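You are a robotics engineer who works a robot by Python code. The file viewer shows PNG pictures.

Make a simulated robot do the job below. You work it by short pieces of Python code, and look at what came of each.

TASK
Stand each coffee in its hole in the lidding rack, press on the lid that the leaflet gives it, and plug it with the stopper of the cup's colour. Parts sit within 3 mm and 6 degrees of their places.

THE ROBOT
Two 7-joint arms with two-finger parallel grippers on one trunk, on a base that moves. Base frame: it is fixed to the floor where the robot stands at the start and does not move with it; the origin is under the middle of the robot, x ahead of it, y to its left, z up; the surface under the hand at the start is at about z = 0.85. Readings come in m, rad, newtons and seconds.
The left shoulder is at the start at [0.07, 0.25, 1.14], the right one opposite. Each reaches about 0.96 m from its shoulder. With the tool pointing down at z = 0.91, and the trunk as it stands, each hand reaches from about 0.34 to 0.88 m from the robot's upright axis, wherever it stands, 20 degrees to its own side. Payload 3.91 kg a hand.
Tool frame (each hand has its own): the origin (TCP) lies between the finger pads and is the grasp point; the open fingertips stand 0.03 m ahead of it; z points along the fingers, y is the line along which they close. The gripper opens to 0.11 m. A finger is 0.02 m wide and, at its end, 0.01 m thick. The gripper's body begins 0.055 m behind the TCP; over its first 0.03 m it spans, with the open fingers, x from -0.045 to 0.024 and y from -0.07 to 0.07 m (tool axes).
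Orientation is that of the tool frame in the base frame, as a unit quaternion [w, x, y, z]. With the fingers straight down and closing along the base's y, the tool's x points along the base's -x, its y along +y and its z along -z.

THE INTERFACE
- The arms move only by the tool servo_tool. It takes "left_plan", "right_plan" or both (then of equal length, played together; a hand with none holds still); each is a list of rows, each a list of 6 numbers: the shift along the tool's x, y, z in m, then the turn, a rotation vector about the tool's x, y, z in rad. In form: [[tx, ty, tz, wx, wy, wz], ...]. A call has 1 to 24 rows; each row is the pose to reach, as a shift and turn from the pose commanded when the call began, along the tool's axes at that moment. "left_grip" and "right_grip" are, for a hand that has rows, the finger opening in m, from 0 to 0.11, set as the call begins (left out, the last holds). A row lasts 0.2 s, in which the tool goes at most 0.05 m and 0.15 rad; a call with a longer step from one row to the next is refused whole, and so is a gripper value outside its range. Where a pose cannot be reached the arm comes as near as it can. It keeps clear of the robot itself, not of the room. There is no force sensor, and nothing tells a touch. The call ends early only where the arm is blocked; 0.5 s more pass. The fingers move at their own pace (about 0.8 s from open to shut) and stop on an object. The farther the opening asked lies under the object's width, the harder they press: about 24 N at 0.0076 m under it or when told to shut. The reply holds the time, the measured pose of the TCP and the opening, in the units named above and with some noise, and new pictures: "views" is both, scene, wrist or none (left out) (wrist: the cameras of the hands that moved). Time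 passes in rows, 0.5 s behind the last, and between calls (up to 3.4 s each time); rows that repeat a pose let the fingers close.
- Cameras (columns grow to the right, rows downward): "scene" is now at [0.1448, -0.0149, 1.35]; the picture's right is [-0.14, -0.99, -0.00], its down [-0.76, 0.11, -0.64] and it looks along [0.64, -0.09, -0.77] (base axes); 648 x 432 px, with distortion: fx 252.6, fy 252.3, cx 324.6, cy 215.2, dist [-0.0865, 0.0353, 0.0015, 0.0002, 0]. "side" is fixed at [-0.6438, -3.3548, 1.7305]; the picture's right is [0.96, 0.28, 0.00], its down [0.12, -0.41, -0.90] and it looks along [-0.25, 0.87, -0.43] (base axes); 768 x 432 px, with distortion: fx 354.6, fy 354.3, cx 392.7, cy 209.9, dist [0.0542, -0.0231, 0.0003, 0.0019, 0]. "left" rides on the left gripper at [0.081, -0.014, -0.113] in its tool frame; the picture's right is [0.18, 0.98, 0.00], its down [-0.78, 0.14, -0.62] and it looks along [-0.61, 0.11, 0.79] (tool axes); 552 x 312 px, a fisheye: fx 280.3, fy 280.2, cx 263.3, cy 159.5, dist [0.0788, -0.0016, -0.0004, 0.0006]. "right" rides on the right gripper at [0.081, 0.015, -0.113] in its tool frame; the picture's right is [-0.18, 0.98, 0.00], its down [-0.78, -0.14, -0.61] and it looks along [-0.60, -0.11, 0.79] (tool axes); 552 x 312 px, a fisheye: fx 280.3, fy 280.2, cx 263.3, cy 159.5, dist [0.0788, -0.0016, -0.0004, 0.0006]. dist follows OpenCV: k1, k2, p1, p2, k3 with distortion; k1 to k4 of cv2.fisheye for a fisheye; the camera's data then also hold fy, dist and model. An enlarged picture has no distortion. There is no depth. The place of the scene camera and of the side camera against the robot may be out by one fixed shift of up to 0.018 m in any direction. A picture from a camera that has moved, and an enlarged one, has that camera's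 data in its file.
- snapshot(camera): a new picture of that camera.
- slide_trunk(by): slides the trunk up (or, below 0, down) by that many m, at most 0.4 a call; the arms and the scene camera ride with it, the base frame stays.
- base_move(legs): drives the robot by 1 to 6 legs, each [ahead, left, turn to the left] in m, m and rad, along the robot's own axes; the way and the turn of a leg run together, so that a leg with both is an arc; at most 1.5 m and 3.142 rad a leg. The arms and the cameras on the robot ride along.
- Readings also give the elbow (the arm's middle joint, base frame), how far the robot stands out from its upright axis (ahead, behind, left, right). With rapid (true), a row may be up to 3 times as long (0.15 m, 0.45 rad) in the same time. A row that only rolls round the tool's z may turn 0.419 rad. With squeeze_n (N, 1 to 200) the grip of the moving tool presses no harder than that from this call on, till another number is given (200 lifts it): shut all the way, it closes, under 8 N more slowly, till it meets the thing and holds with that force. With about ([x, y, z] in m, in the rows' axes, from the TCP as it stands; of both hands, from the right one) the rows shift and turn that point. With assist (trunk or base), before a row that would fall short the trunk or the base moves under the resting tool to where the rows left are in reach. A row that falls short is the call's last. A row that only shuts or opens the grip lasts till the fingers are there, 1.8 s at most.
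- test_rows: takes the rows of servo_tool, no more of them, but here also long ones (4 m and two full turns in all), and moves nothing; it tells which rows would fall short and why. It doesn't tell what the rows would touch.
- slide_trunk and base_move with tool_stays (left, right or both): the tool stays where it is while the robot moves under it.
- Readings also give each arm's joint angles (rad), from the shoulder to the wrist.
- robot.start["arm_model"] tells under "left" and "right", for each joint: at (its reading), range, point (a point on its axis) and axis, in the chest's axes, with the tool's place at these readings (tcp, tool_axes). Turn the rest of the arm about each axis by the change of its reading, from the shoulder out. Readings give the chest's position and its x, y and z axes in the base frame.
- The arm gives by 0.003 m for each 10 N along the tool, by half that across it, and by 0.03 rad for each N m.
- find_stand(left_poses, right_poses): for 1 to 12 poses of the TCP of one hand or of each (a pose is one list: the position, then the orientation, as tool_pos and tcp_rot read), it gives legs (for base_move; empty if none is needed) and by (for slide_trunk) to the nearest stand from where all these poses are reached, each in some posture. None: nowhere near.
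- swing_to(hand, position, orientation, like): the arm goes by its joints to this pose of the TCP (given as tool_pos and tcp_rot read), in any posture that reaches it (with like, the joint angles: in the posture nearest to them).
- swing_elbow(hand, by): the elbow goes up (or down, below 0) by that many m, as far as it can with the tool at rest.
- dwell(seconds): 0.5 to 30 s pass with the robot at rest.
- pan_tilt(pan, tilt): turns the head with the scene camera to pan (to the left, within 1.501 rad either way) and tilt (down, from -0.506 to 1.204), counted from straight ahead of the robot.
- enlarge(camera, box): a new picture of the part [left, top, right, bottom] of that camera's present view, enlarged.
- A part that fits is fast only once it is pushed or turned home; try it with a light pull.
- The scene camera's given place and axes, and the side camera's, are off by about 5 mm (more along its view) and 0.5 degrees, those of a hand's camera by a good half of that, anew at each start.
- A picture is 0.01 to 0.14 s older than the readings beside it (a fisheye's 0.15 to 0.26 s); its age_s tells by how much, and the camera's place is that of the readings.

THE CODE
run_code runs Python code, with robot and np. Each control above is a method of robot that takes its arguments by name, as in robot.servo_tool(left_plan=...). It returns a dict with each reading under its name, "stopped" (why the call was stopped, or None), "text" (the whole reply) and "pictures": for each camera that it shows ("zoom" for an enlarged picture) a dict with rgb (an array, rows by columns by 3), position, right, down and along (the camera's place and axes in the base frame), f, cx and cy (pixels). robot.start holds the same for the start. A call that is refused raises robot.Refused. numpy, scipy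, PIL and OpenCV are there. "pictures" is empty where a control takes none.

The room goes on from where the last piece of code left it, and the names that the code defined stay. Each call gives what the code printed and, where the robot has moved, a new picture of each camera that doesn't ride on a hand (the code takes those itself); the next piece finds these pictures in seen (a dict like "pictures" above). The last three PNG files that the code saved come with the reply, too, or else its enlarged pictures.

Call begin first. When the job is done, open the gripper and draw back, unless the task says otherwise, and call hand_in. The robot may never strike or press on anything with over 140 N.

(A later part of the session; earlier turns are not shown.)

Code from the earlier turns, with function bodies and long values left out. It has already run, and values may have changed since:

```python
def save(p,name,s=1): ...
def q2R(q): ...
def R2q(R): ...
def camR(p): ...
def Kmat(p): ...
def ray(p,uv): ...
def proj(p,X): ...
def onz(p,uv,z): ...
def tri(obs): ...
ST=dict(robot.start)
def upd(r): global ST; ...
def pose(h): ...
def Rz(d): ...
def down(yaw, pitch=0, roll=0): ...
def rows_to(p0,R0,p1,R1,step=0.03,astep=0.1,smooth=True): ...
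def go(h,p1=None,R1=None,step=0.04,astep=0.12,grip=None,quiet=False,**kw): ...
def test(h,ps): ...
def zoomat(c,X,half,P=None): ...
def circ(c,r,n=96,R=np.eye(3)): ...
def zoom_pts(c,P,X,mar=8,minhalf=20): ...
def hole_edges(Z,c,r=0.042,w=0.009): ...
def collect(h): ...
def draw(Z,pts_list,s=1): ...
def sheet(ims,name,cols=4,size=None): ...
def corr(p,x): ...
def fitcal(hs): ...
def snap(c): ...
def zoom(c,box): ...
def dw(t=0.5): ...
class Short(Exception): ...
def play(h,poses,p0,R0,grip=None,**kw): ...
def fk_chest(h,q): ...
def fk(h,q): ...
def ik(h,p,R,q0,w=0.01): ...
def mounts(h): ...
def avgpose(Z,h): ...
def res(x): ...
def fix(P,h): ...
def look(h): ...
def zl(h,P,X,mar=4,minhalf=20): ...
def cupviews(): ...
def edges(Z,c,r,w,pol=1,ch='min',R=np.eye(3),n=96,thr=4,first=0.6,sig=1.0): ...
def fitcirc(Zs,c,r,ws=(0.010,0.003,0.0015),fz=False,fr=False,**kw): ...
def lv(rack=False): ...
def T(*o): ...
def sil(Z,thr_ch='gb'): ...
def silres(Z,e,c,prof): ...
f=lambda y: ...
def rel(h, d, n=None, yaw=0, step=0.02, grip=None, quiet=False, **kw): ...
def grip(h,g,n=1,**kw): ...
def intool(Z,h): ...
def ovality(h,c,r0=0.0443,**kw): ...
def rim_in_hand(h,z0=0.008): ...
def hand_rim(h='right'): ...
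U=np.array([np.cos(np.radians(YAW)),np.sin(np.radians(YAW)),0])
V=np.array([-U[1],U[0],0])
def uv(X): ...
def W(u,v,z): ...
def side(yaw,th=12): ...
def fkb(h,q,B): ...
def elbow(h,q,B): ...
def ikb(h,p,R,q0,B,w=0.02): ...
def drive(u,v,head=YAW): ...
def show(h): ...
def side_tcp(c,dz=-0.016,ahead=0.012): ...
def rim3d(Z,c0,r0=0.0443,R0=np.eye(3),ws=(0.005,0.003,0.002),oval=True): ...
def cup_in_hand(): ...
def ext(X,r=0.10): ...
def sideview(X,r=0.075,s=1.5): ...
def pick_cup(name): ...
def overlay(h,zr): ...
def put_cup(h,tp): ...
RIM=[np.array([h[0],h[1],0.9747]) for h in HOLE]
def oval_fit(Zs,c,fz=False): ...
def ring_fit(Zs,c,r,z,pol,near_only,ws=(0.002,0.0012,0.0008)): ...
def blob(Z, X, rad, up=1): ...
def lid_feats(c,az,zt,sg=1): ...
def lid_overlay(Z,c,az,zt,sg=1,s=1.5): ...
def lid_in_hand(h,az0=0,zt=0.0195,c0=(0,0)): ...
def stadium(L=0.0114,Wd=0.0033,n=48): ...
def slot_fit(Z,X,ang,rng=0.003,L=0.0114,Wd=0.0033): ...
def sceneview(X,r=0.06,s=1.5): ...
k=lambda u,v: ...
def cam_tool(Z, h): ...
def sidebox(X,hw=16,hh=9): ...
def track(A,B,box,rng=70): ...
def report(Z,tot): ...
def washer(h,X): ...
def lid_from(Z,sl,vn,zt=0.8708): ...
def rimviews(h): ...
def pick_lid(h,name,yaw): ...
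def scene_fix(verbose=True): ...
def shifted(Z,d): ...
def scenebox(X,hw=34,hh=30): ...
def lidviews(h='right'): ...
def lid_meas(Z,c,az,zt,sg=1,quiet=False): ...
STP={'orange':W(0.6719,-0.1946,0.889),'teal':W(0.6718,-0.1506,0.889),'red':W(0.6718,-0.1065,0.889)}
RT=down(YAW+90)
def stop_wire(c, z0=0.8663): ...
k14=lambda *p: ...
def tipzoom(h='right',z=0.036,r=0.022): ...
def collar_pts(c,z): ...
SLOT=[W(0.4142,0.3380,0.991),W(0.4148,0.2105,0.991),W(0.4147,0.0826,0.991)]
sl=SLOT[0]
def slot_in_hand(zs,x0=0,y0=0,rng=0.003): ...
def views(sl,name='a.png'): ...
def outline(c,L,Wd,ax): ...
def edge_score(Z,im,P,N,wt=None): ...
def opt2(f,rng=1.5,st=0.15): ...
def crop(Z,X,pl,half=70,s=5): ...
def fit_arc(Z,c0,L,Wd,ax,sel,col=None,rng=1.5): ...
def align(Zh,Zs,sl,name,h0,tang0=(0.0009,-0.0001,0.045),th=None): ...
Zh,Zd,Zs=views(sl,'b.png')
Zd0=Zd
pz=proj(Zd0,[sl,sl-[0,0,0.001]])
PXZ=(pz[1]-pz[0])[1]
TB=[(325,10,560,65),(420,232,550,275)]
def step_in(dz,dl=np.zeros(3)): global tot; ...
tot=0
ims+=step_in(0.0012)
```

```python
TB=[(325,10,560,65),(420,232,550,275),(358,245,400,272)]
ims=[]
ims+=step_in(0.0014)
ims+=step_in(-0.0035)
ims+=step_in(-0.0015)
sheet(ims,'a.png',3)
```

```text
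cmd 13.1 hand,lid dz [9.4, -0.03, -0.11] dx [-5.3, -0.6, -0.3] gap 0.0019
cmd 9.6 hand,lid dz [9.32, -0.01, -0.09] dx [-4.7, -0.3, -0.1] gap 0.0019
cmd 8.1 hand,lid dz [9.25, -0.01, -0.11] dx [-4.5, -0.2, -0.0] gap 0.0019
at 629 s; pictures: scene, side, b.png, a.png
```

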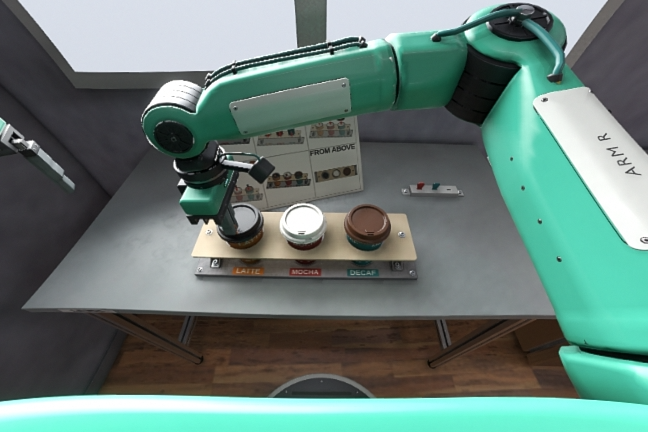

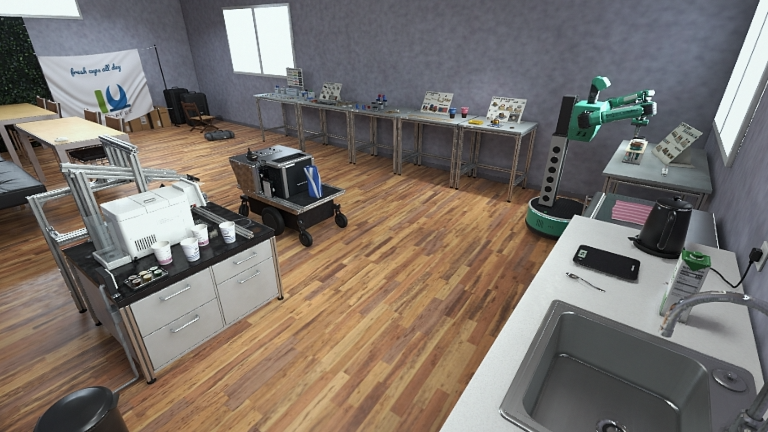

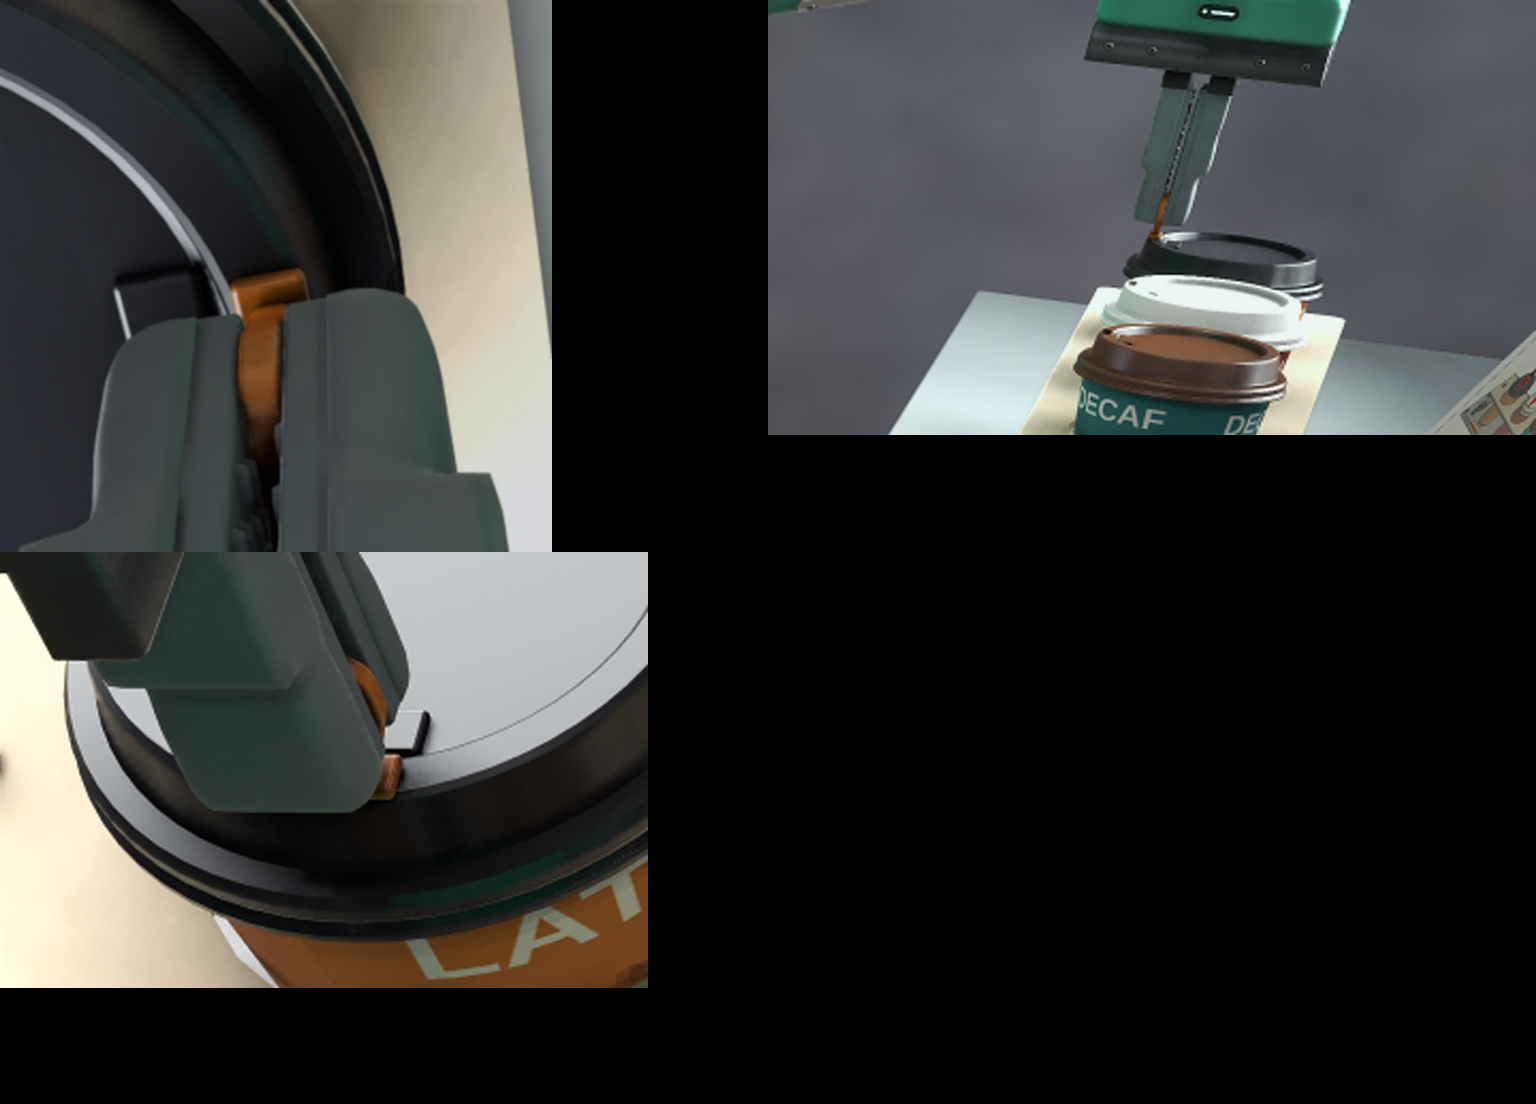

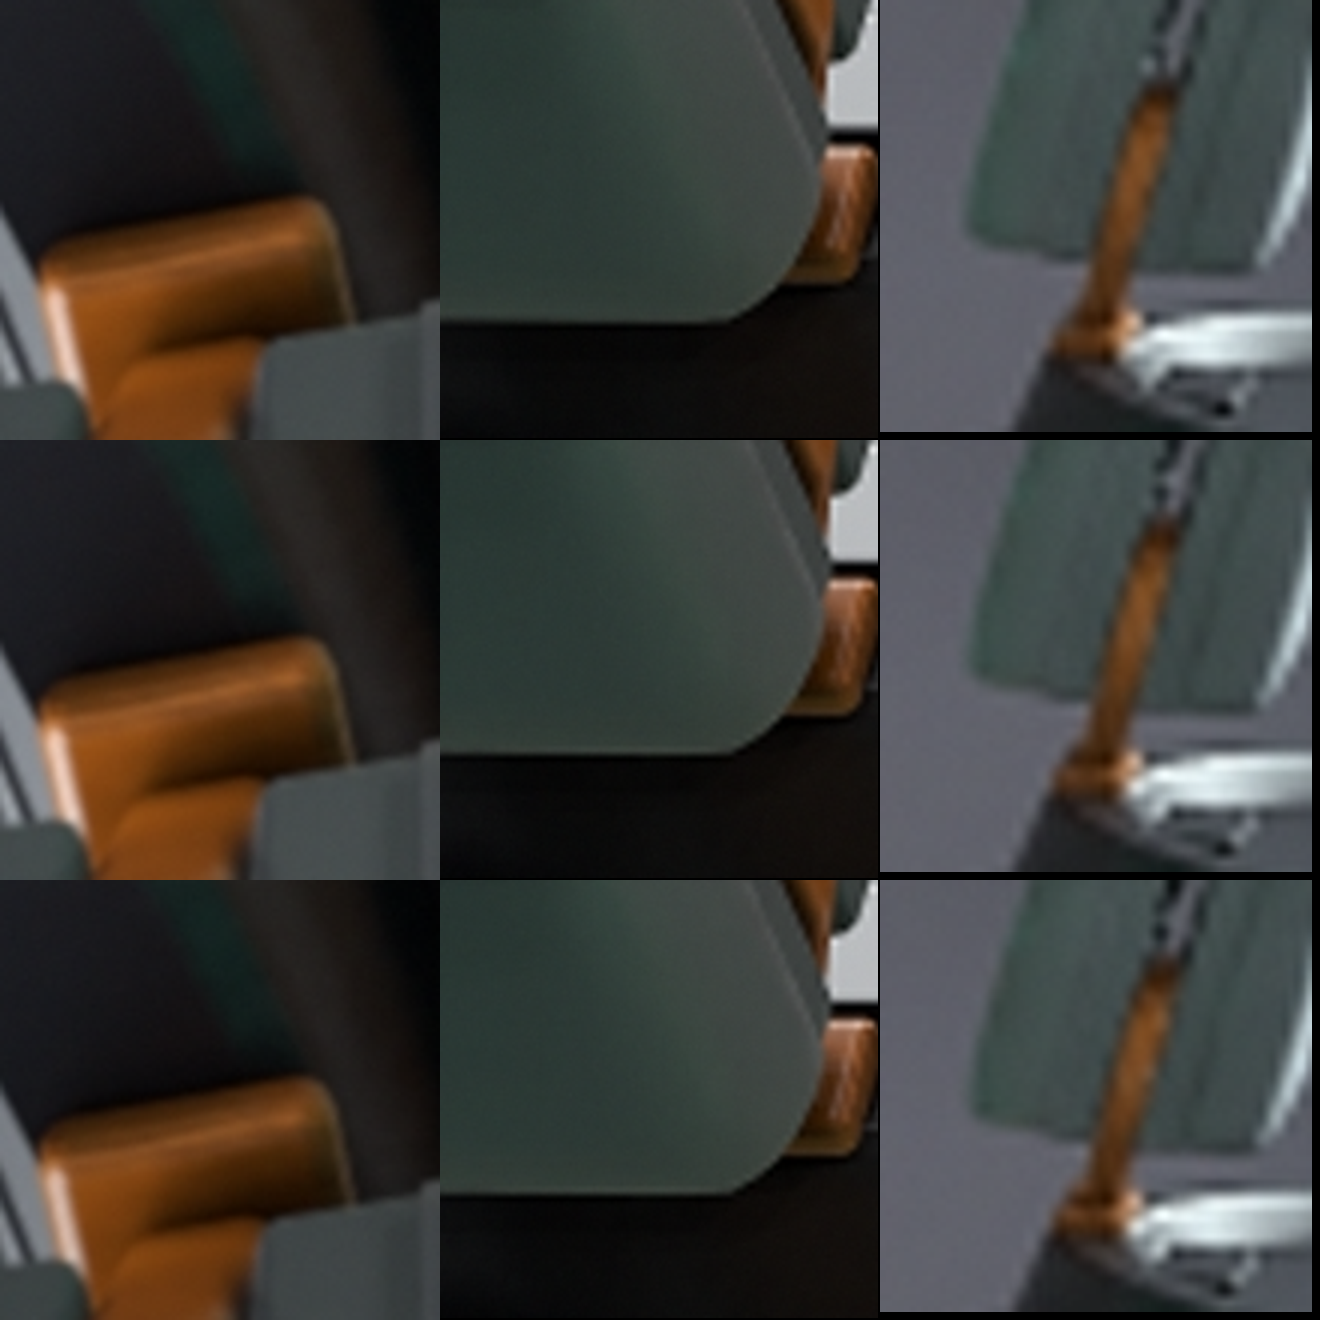

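```python
ims=[]
ims+=step_in(-0.001)
sheet(ims,'a.png',3)
```

```text
cmd 7.1 hand,lid dz [8.5, -0.21, -0.81] dx [-6.7, -1.7, -1.2] gap 0.0019
at 630 s; pictures: scene, side, b.png, a.png
```

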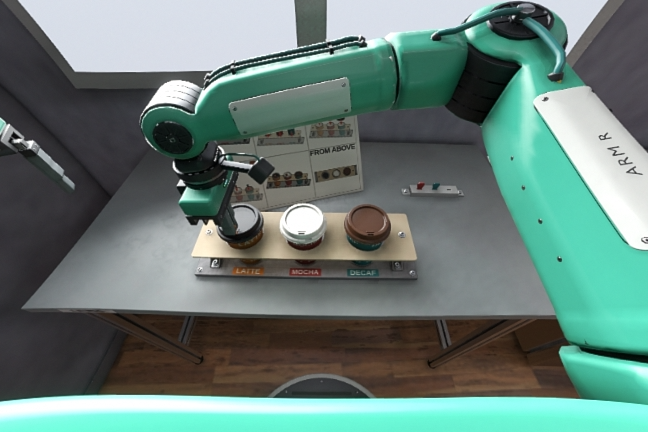

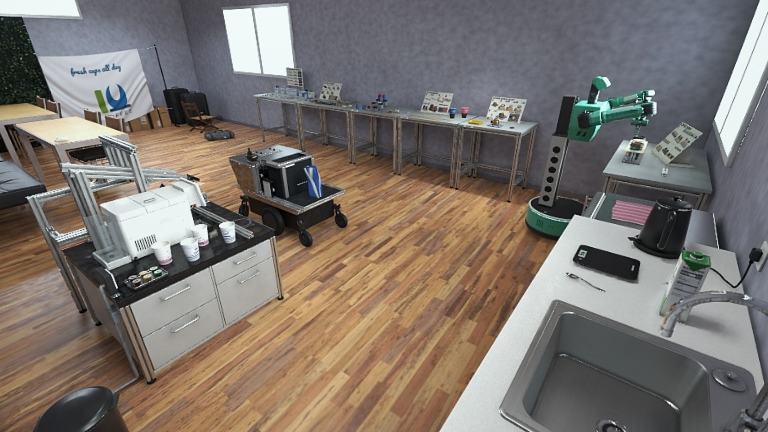

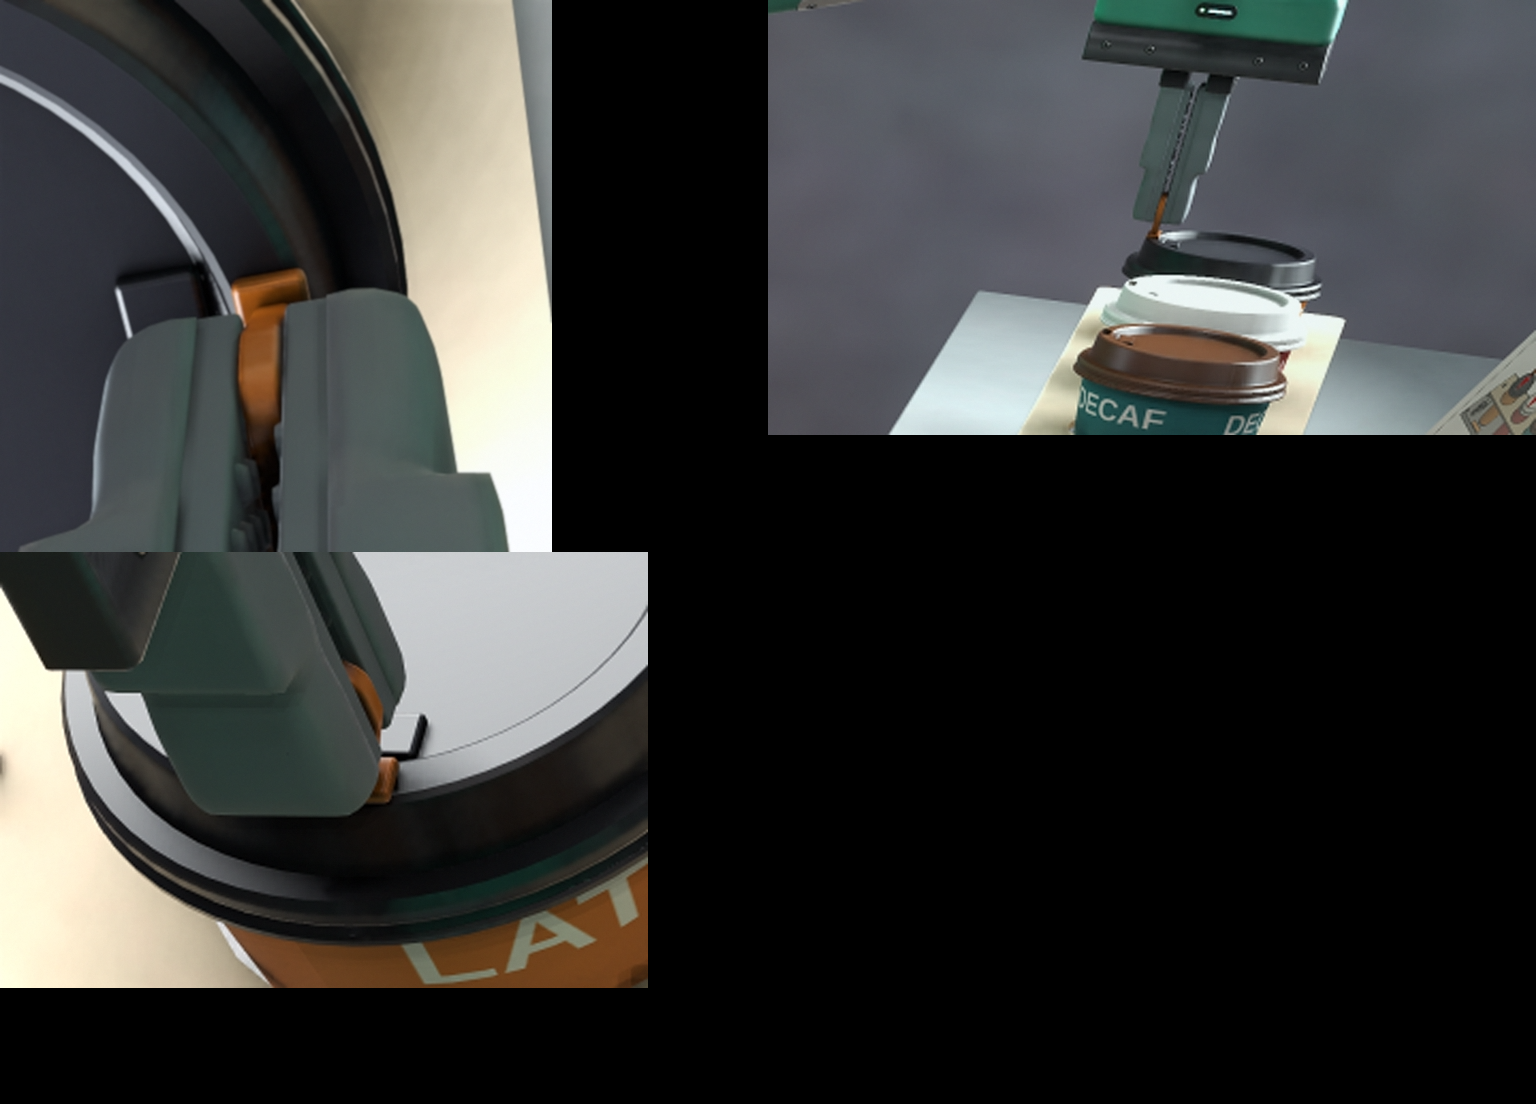

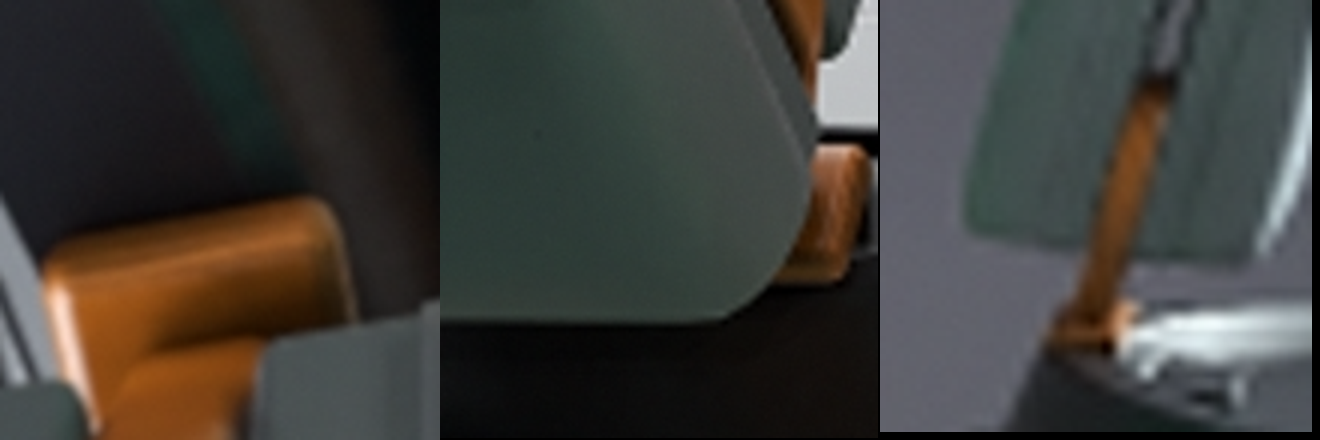

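```python
ims=[]
ims+=step_in(0.0035)
ims+=step_in(-0.0008)
grip('right',0.016,n=2); dw()
rel('right',[0,0,0.035],step=0.008); dw()
Zh,Zd,Zs=views(sl,'b.png'); print([track(Zd0,Zd,b,30)[0] for b in TB[1:]])
sceneview(RIM[0]+0.007*V,0.06,1.6).save('a.png')
```

```text
cmd 10.6 hand,lid dz [9.08, -0.1, -0.23] dx [-7.1, -1.7, -1.4] gap 0.0018
cmd 9.8 hand,lid dz [9.08, -0.1, -0.23] dx [-7.1, -1.7, -1.4] gap 0.0018
right xyz [0.5057 0.1748 1.0293] uv [0.4136 0.3394] ypr [69.73  0.32 -0.06] gap 0.0161 q [ 1.87 -0.07 -1.67  1.69  1.86 -1.43  0.16]
right xyz [0.5062 0.175  1.0643] uv [0.414  0.3397] ypr [69.73  0.32 -0.06] gap 0.0161 q [ 1.92 -0.06 -1.62  1.67  1.91 -1.47  0.14]
[array([-1.5604, -0.1538], dtype=float32), array([-1.5203,  0.0481], dtype=float32)]
at 636 s; pictures: scene, side, b.png, a.png
```

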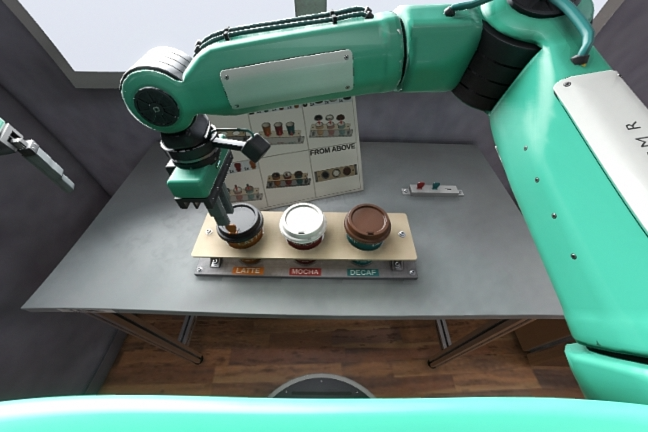

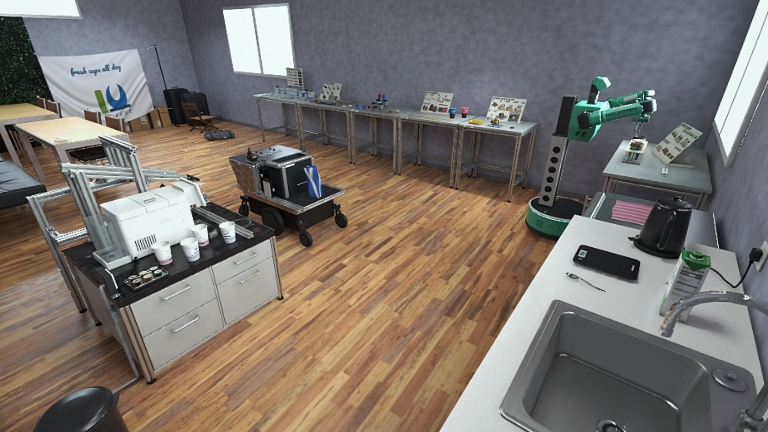

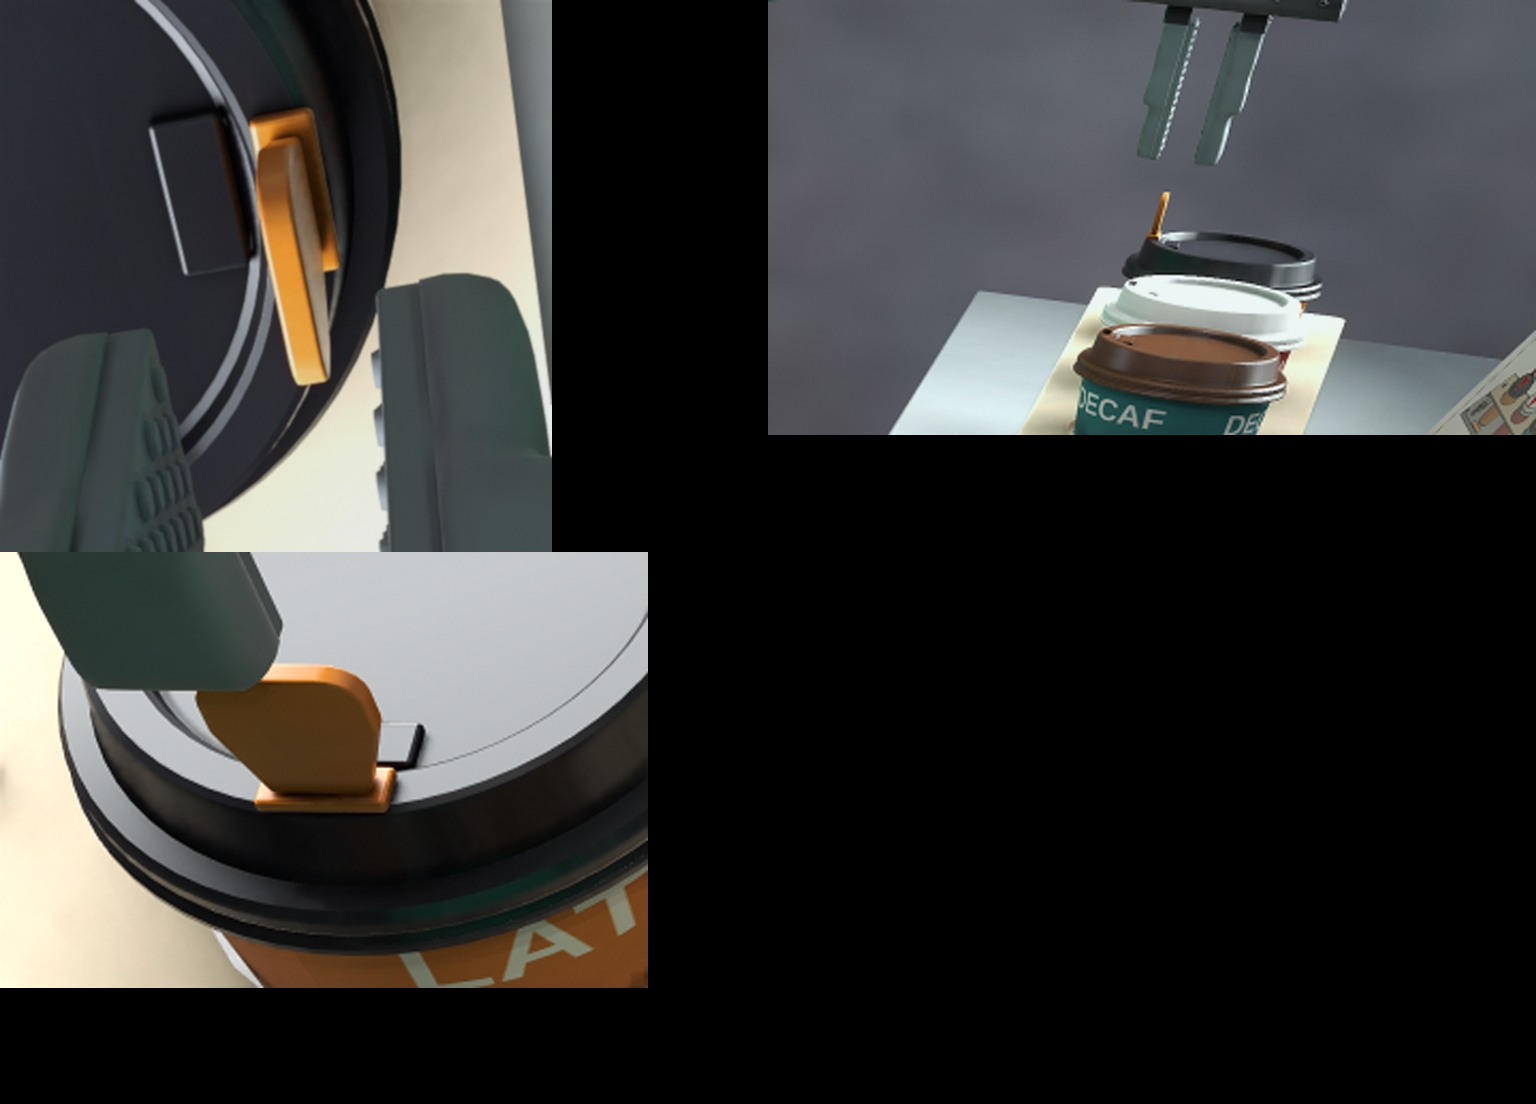

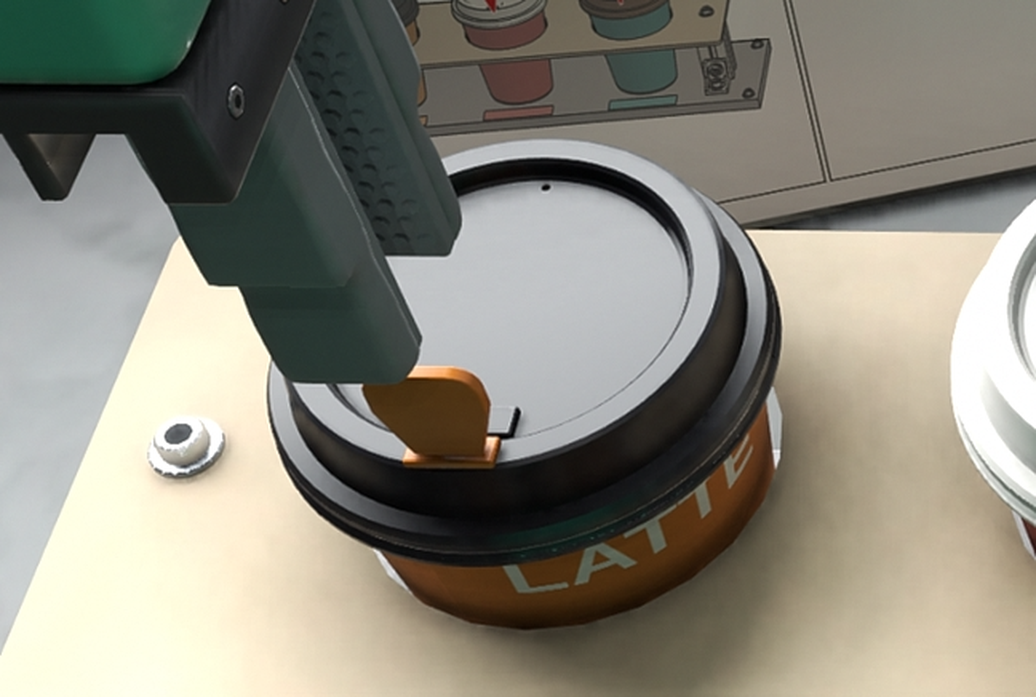

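```python
print(pose('right'))
```

```text
(array([0.5062, 0.175 , 1.0643]), array([[-0.3464, -0.9381, -0.001 ],
       [-0.9381,  0.3464, -0.0056],
       [ 0.0056, -0.001 , -1.    ]]))
at 636 s; pictures: none, as the robot has not moved
```

```python
go('right',W(0.414,0.338,1.10),RT,quiet=True)
go('right',W(0.43,0.0,1.10),RT,grip=0.03,quiet=True)
go('right',W(0.62,-0.1065,1.03),RT,quiet=True)
go('right',W(0.6716,-0.1063,0.945),RT,step=0.025); dw()
print(uv(pose('right')[0]))
P=look('right'); Z=zl('right',P,circ(STP['red']-[0,0,0.01],0.035))
T=tipzoom(z=0.07,r=0.03)
sheet([P,Z,T],'a.png',2)
```

```text
right xyz [ 0.5943 -0.333   0.9466] uv [ 0.6729 -0.1061] ypr [69.22 -0.03 -0.16] gap 0.0298 q [ 1.65  0.75 -1.73  1.46  1.63 -1.46 -0.85]
[[ 0.6734 -0.1062  0.9474]]
at 644 s; pictures: scene, side, a.png
```

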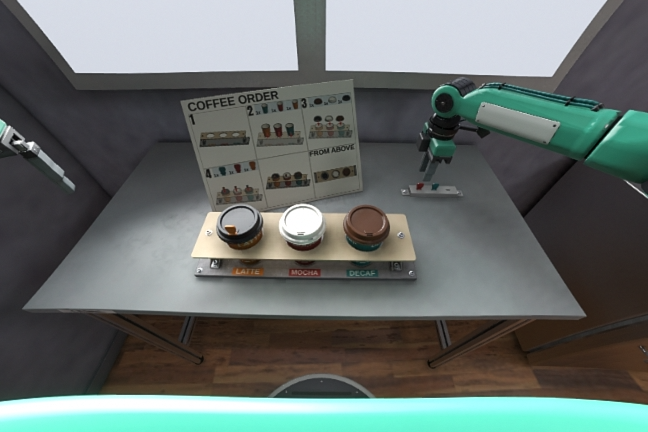

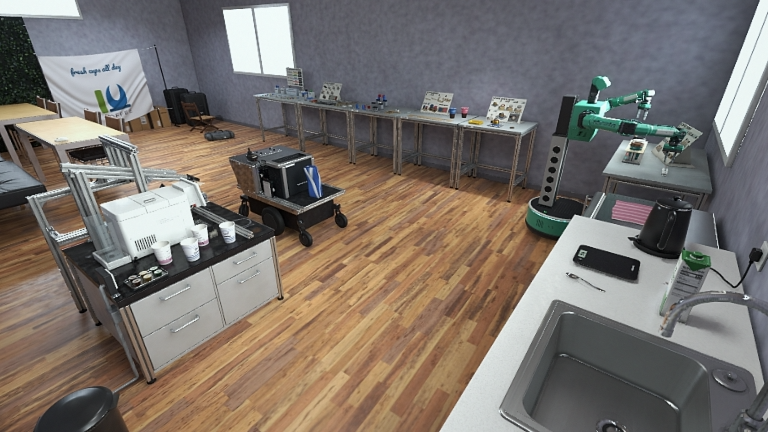

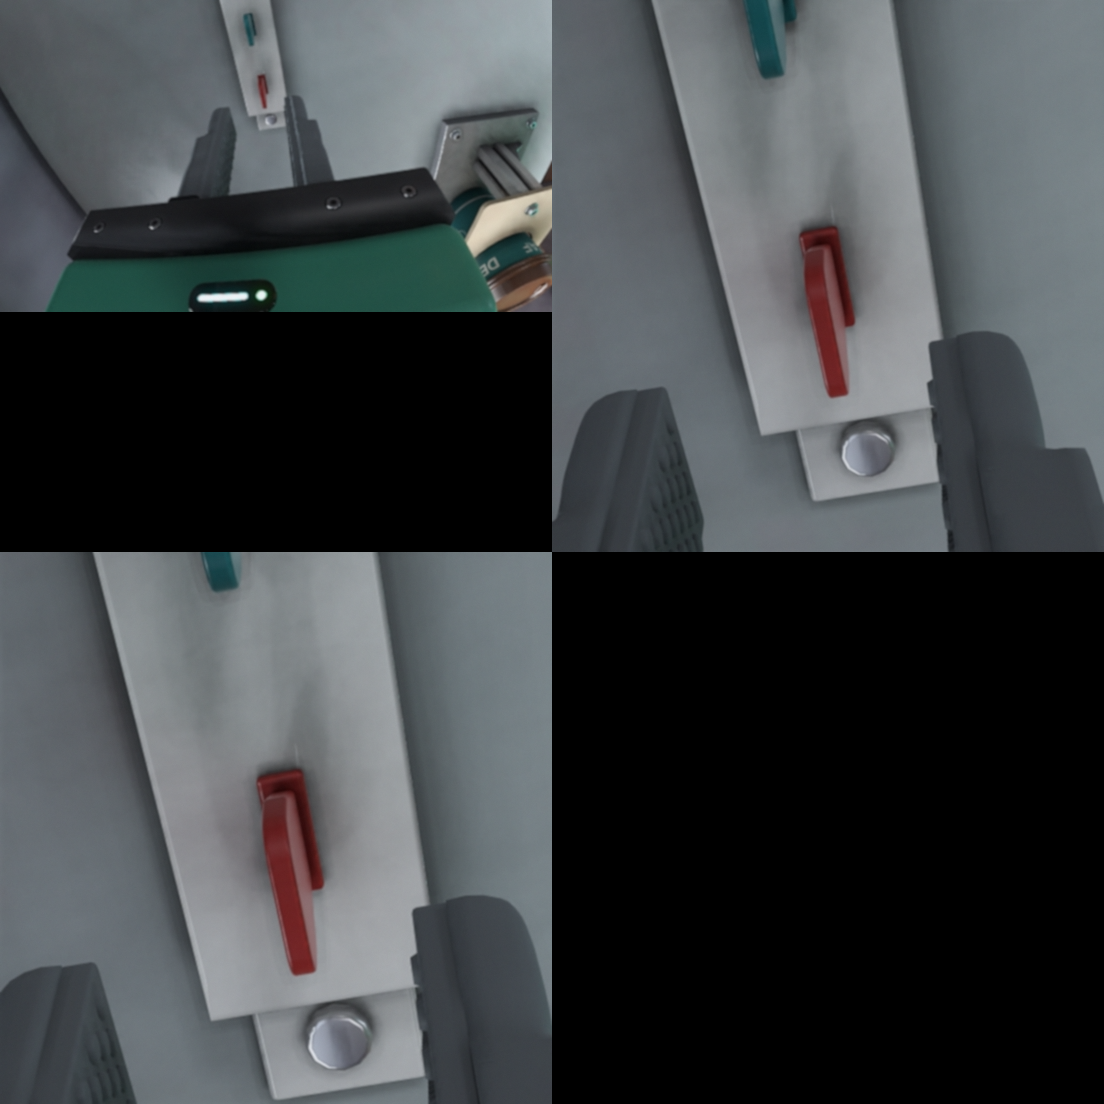

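```python
go('right',W(0.6716,-0.1063,0.925),RT,step=0.012); dw()
p,R=pose('right'); print(uv(p))
T=tipzoom(z=0.05,r=0.022)
zc=p[2]-0.868
im=draw(T,[(proj(T,collar_pts([0,0],zc)),'lime'),(proj(T,np.array([[0,0,z] for z in np.arange(zc-0.023,zc,0.002)])),'yellow')],2)
im.save('a.png')
```

```text
right xyz [ 0.5917 -0.3344  0.9239] uv [ 0.671  -0.1083] ypr [69.8   0.13 -0.19] gap 0.0298 q [ 1.61  0.75 -1.74  1.47  1.61 -1.44 -0.85]
[[ 0.6709 -0.1084  0.9242]]
at 645 s; pictures: scene, side, a.png
```

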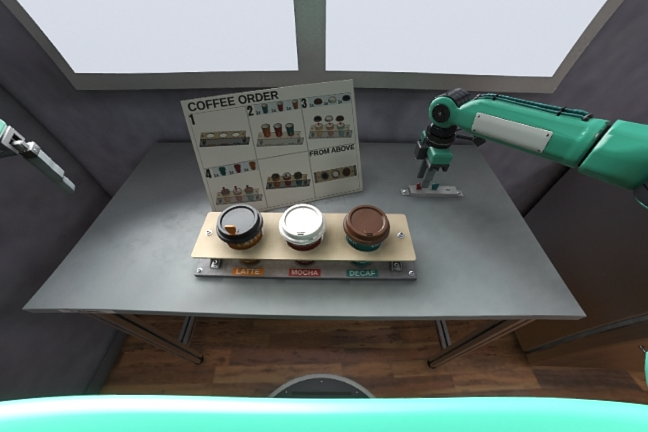

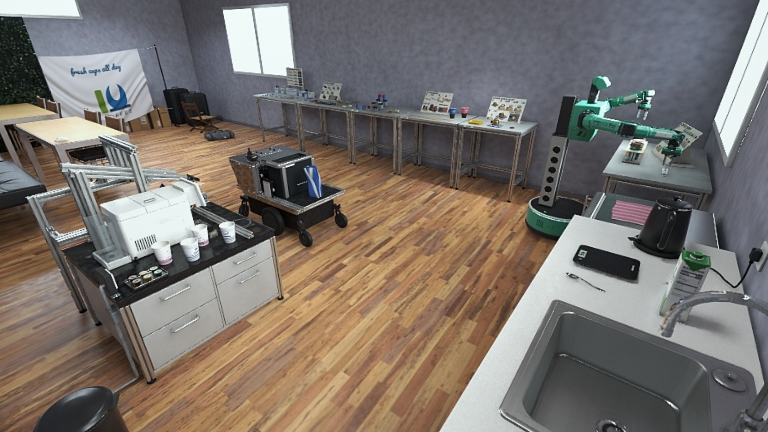

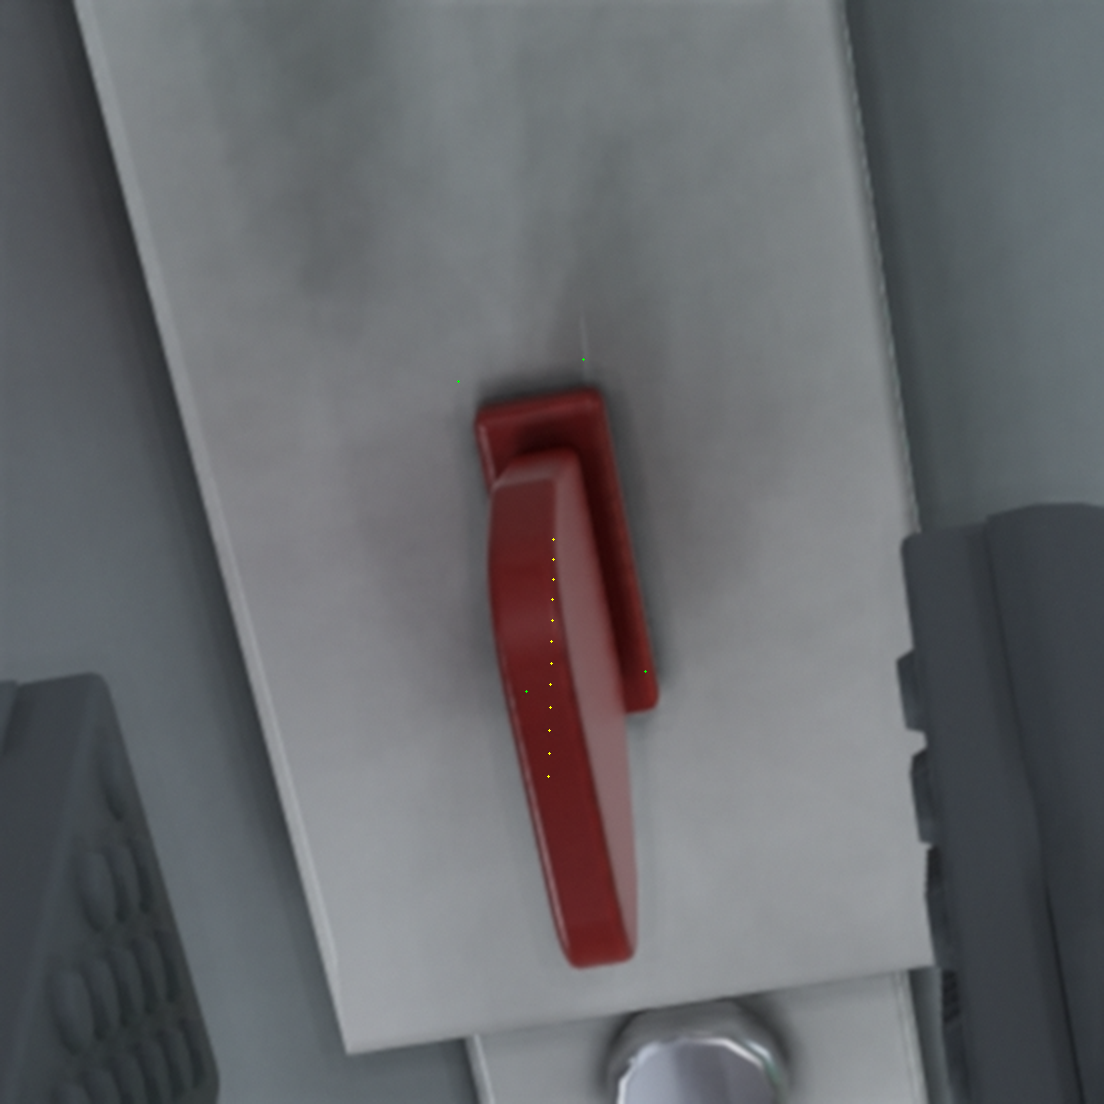

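```python
rel('right',0.0016*V-0.0004*U+[0,0,-0.019],step=0.008); dw()
p,R=pose('right'); print(uv(p))
T=tipzoom(z=0.036,r=0.022)
zc=p[2]-0.868
im=draw(T,[(proj(T,collar_pts([0,0],zc)),'lime'),(proj(T,np.array([[0,0,z] for z in np.arange(zc-0.023,zc,0.002)])),'yellow')],2)
im.save('a.png')
```

```text
right xyz [ 0.5927 -0.3311  0.904 ] uv [ 0.6708 -0.1049] ypr [69.8   0.13 -0.19] gap 0.0298 q [ 1.6   0.74 -1.77  1.46  1.61 -1.4  -0.85]
[[ 0.6706 -0.1048  0.9043]]
at 647 s; pictures: scene, side, a.png
```

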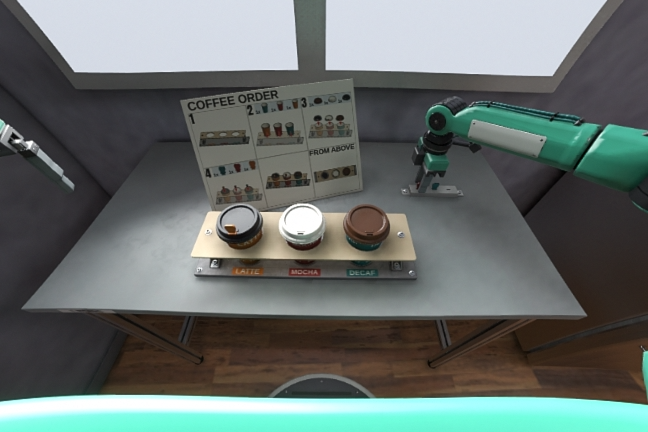

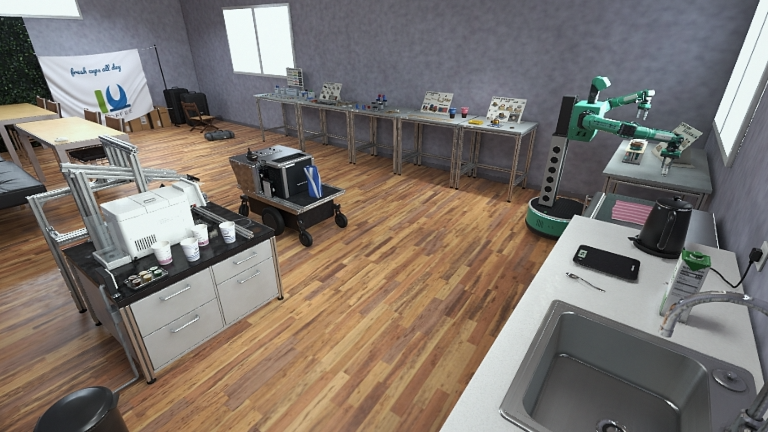

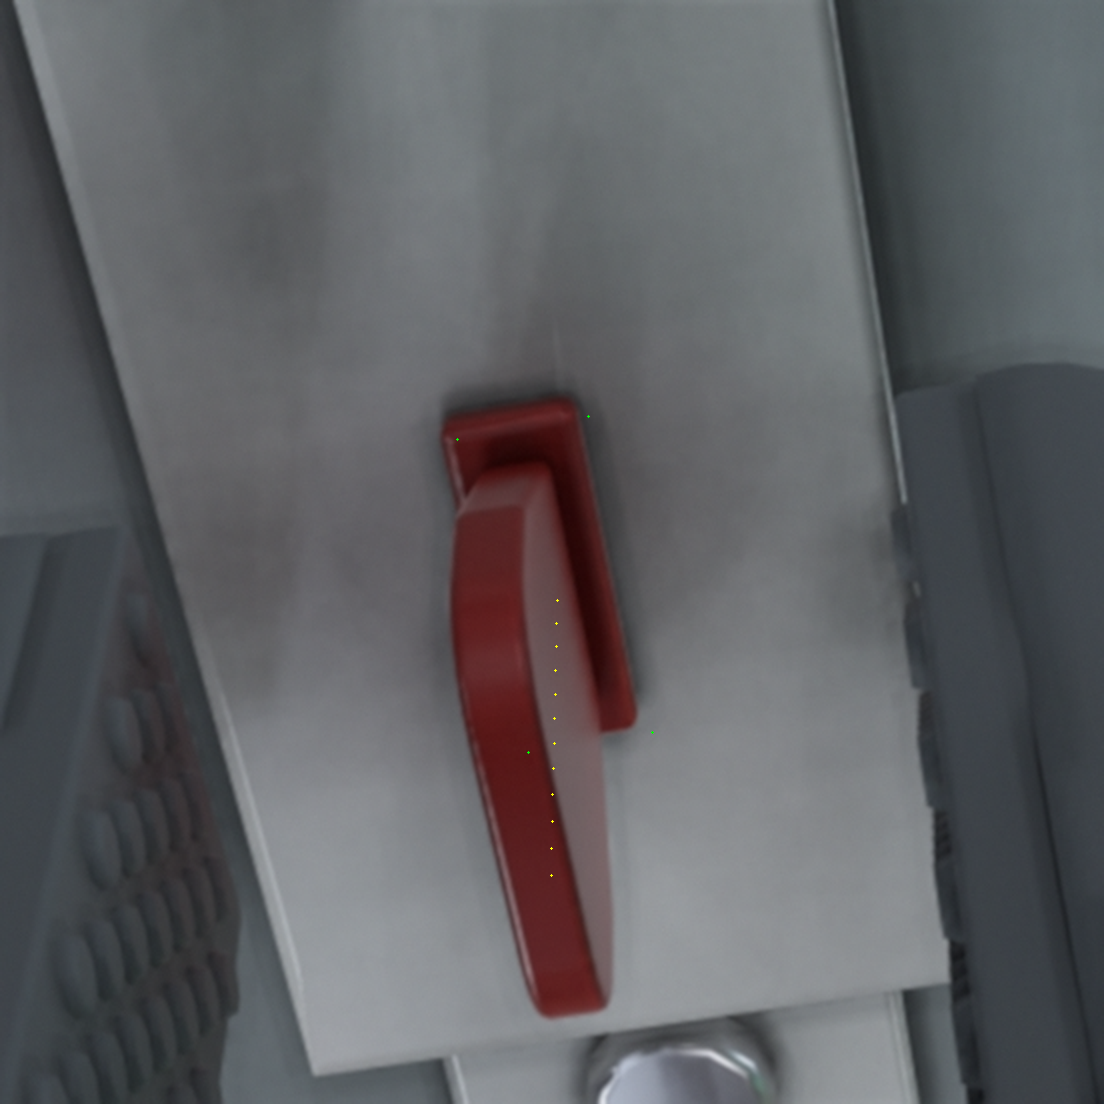

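```python
rel('right',0.0003*U,step=0.008,quiet=True)
grip('right',0.009); dw()
T0=tipzoom()
grip('right',0.0); dw()
T1=tipzoom()
print(ST['right_finger_gap'])
rel('right',[0,0,0.012],step=0.003); dw()
T2=tipzoom()
rel('right',[0,0,0.03],step=0.012); dw()
T3=tipzoom()
sheet([T0,T1,T2,T3],'a.png',2)
```

```text
right xyz [ 0.5938 -0.3312  0.9056] uv [ 0.6718 -0.1046] ypr [69.8   0.13 -0.19] gap 0.0099 q [ 1.6   0.74 -1.77  1.46  1.61 -1.4  -0.85]
right xyz [ 0.5938 -0.3309  0.9051] uv [ 0.6717 -0.1043] ypr [69.8  0.   0. ] gap 0.0018 q [ 1.6   0.74 -1.77  1.46  1.61 -1.4  -0.85]
0.0018
right xyz [ 0.5913 -0.3309  0.9159] uv [ 0.6694 -0.1052] ypr [69.8  0.   0. ] gap 0.0018 q [ 1.62  0.74 -1.76  1.46  1.62 -1.42 -0.85]
right xyz [ 0.5926 -0.3322  0.9456] uv [ 0.671 -0.106] ypr [69.8   0.07 -0.09] gap 0.0018 q [ 1.65  0.75 -1.73  1.47  1.64 -1.47 -0.85]
at 653 s; pictures: scene, side, a.png
```

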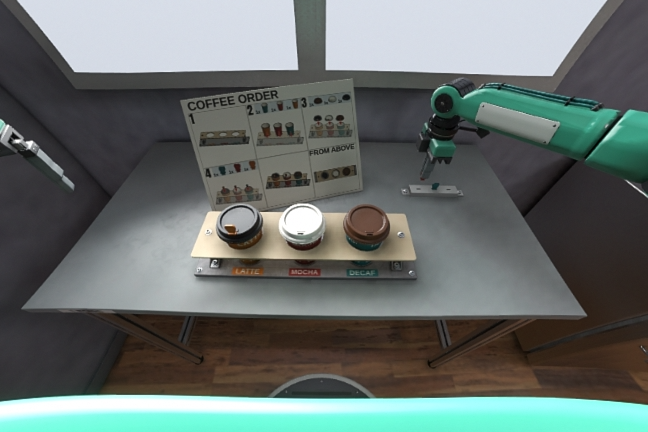

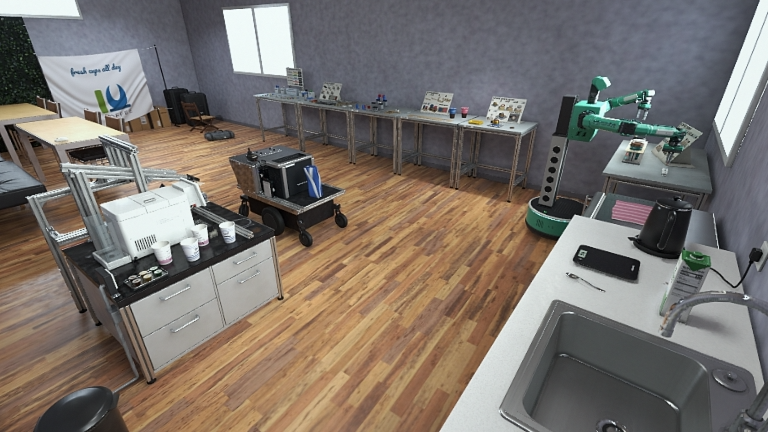

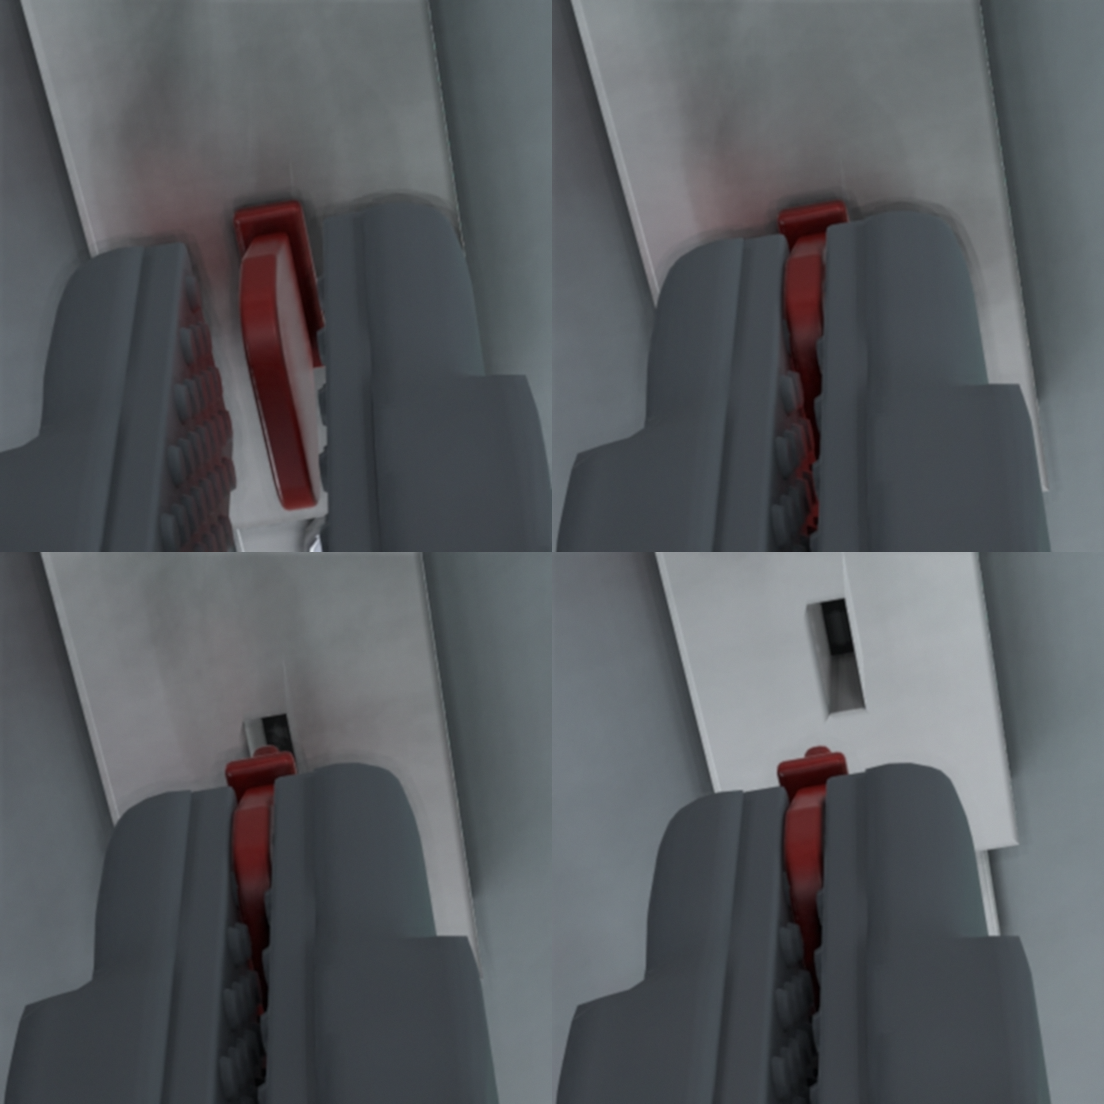

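```python
sl=SLOT[1].copy()
go('right',W(0.62,-0.12,1.08),RT,quiet=True)
go('right',W(0.43,0.0,1.10),RT,quiet=True)
go('right',np.r_[sl[:2],1.09],RT,quiet=True)
go('right',np.r_[sl[:2],1.066],RT,step=0.012); dw()
p,R=pose('right'); print(uv(p))
Z,A,ang,ol=slot_in_hand(p[2]-0.991)
draw(Z,[(proj(Z,ol),'lime')],2).save('a.png')
```

```text
right xyz [0.4615 0.0541 1.0664] uv [0.4141 0.2109] ypr [69.73  0.22 -0.12] gap 0.0018 q [ 1.93  0.26 -1.62  1.98  1.9  -1.48  0.13]
[[0.4141 0.2109 1.0665]]
slot in hand mm [-1.04 -0.94 75.5 ] ang 0.1
at 660 s; pictures: scene, side, a.png
```

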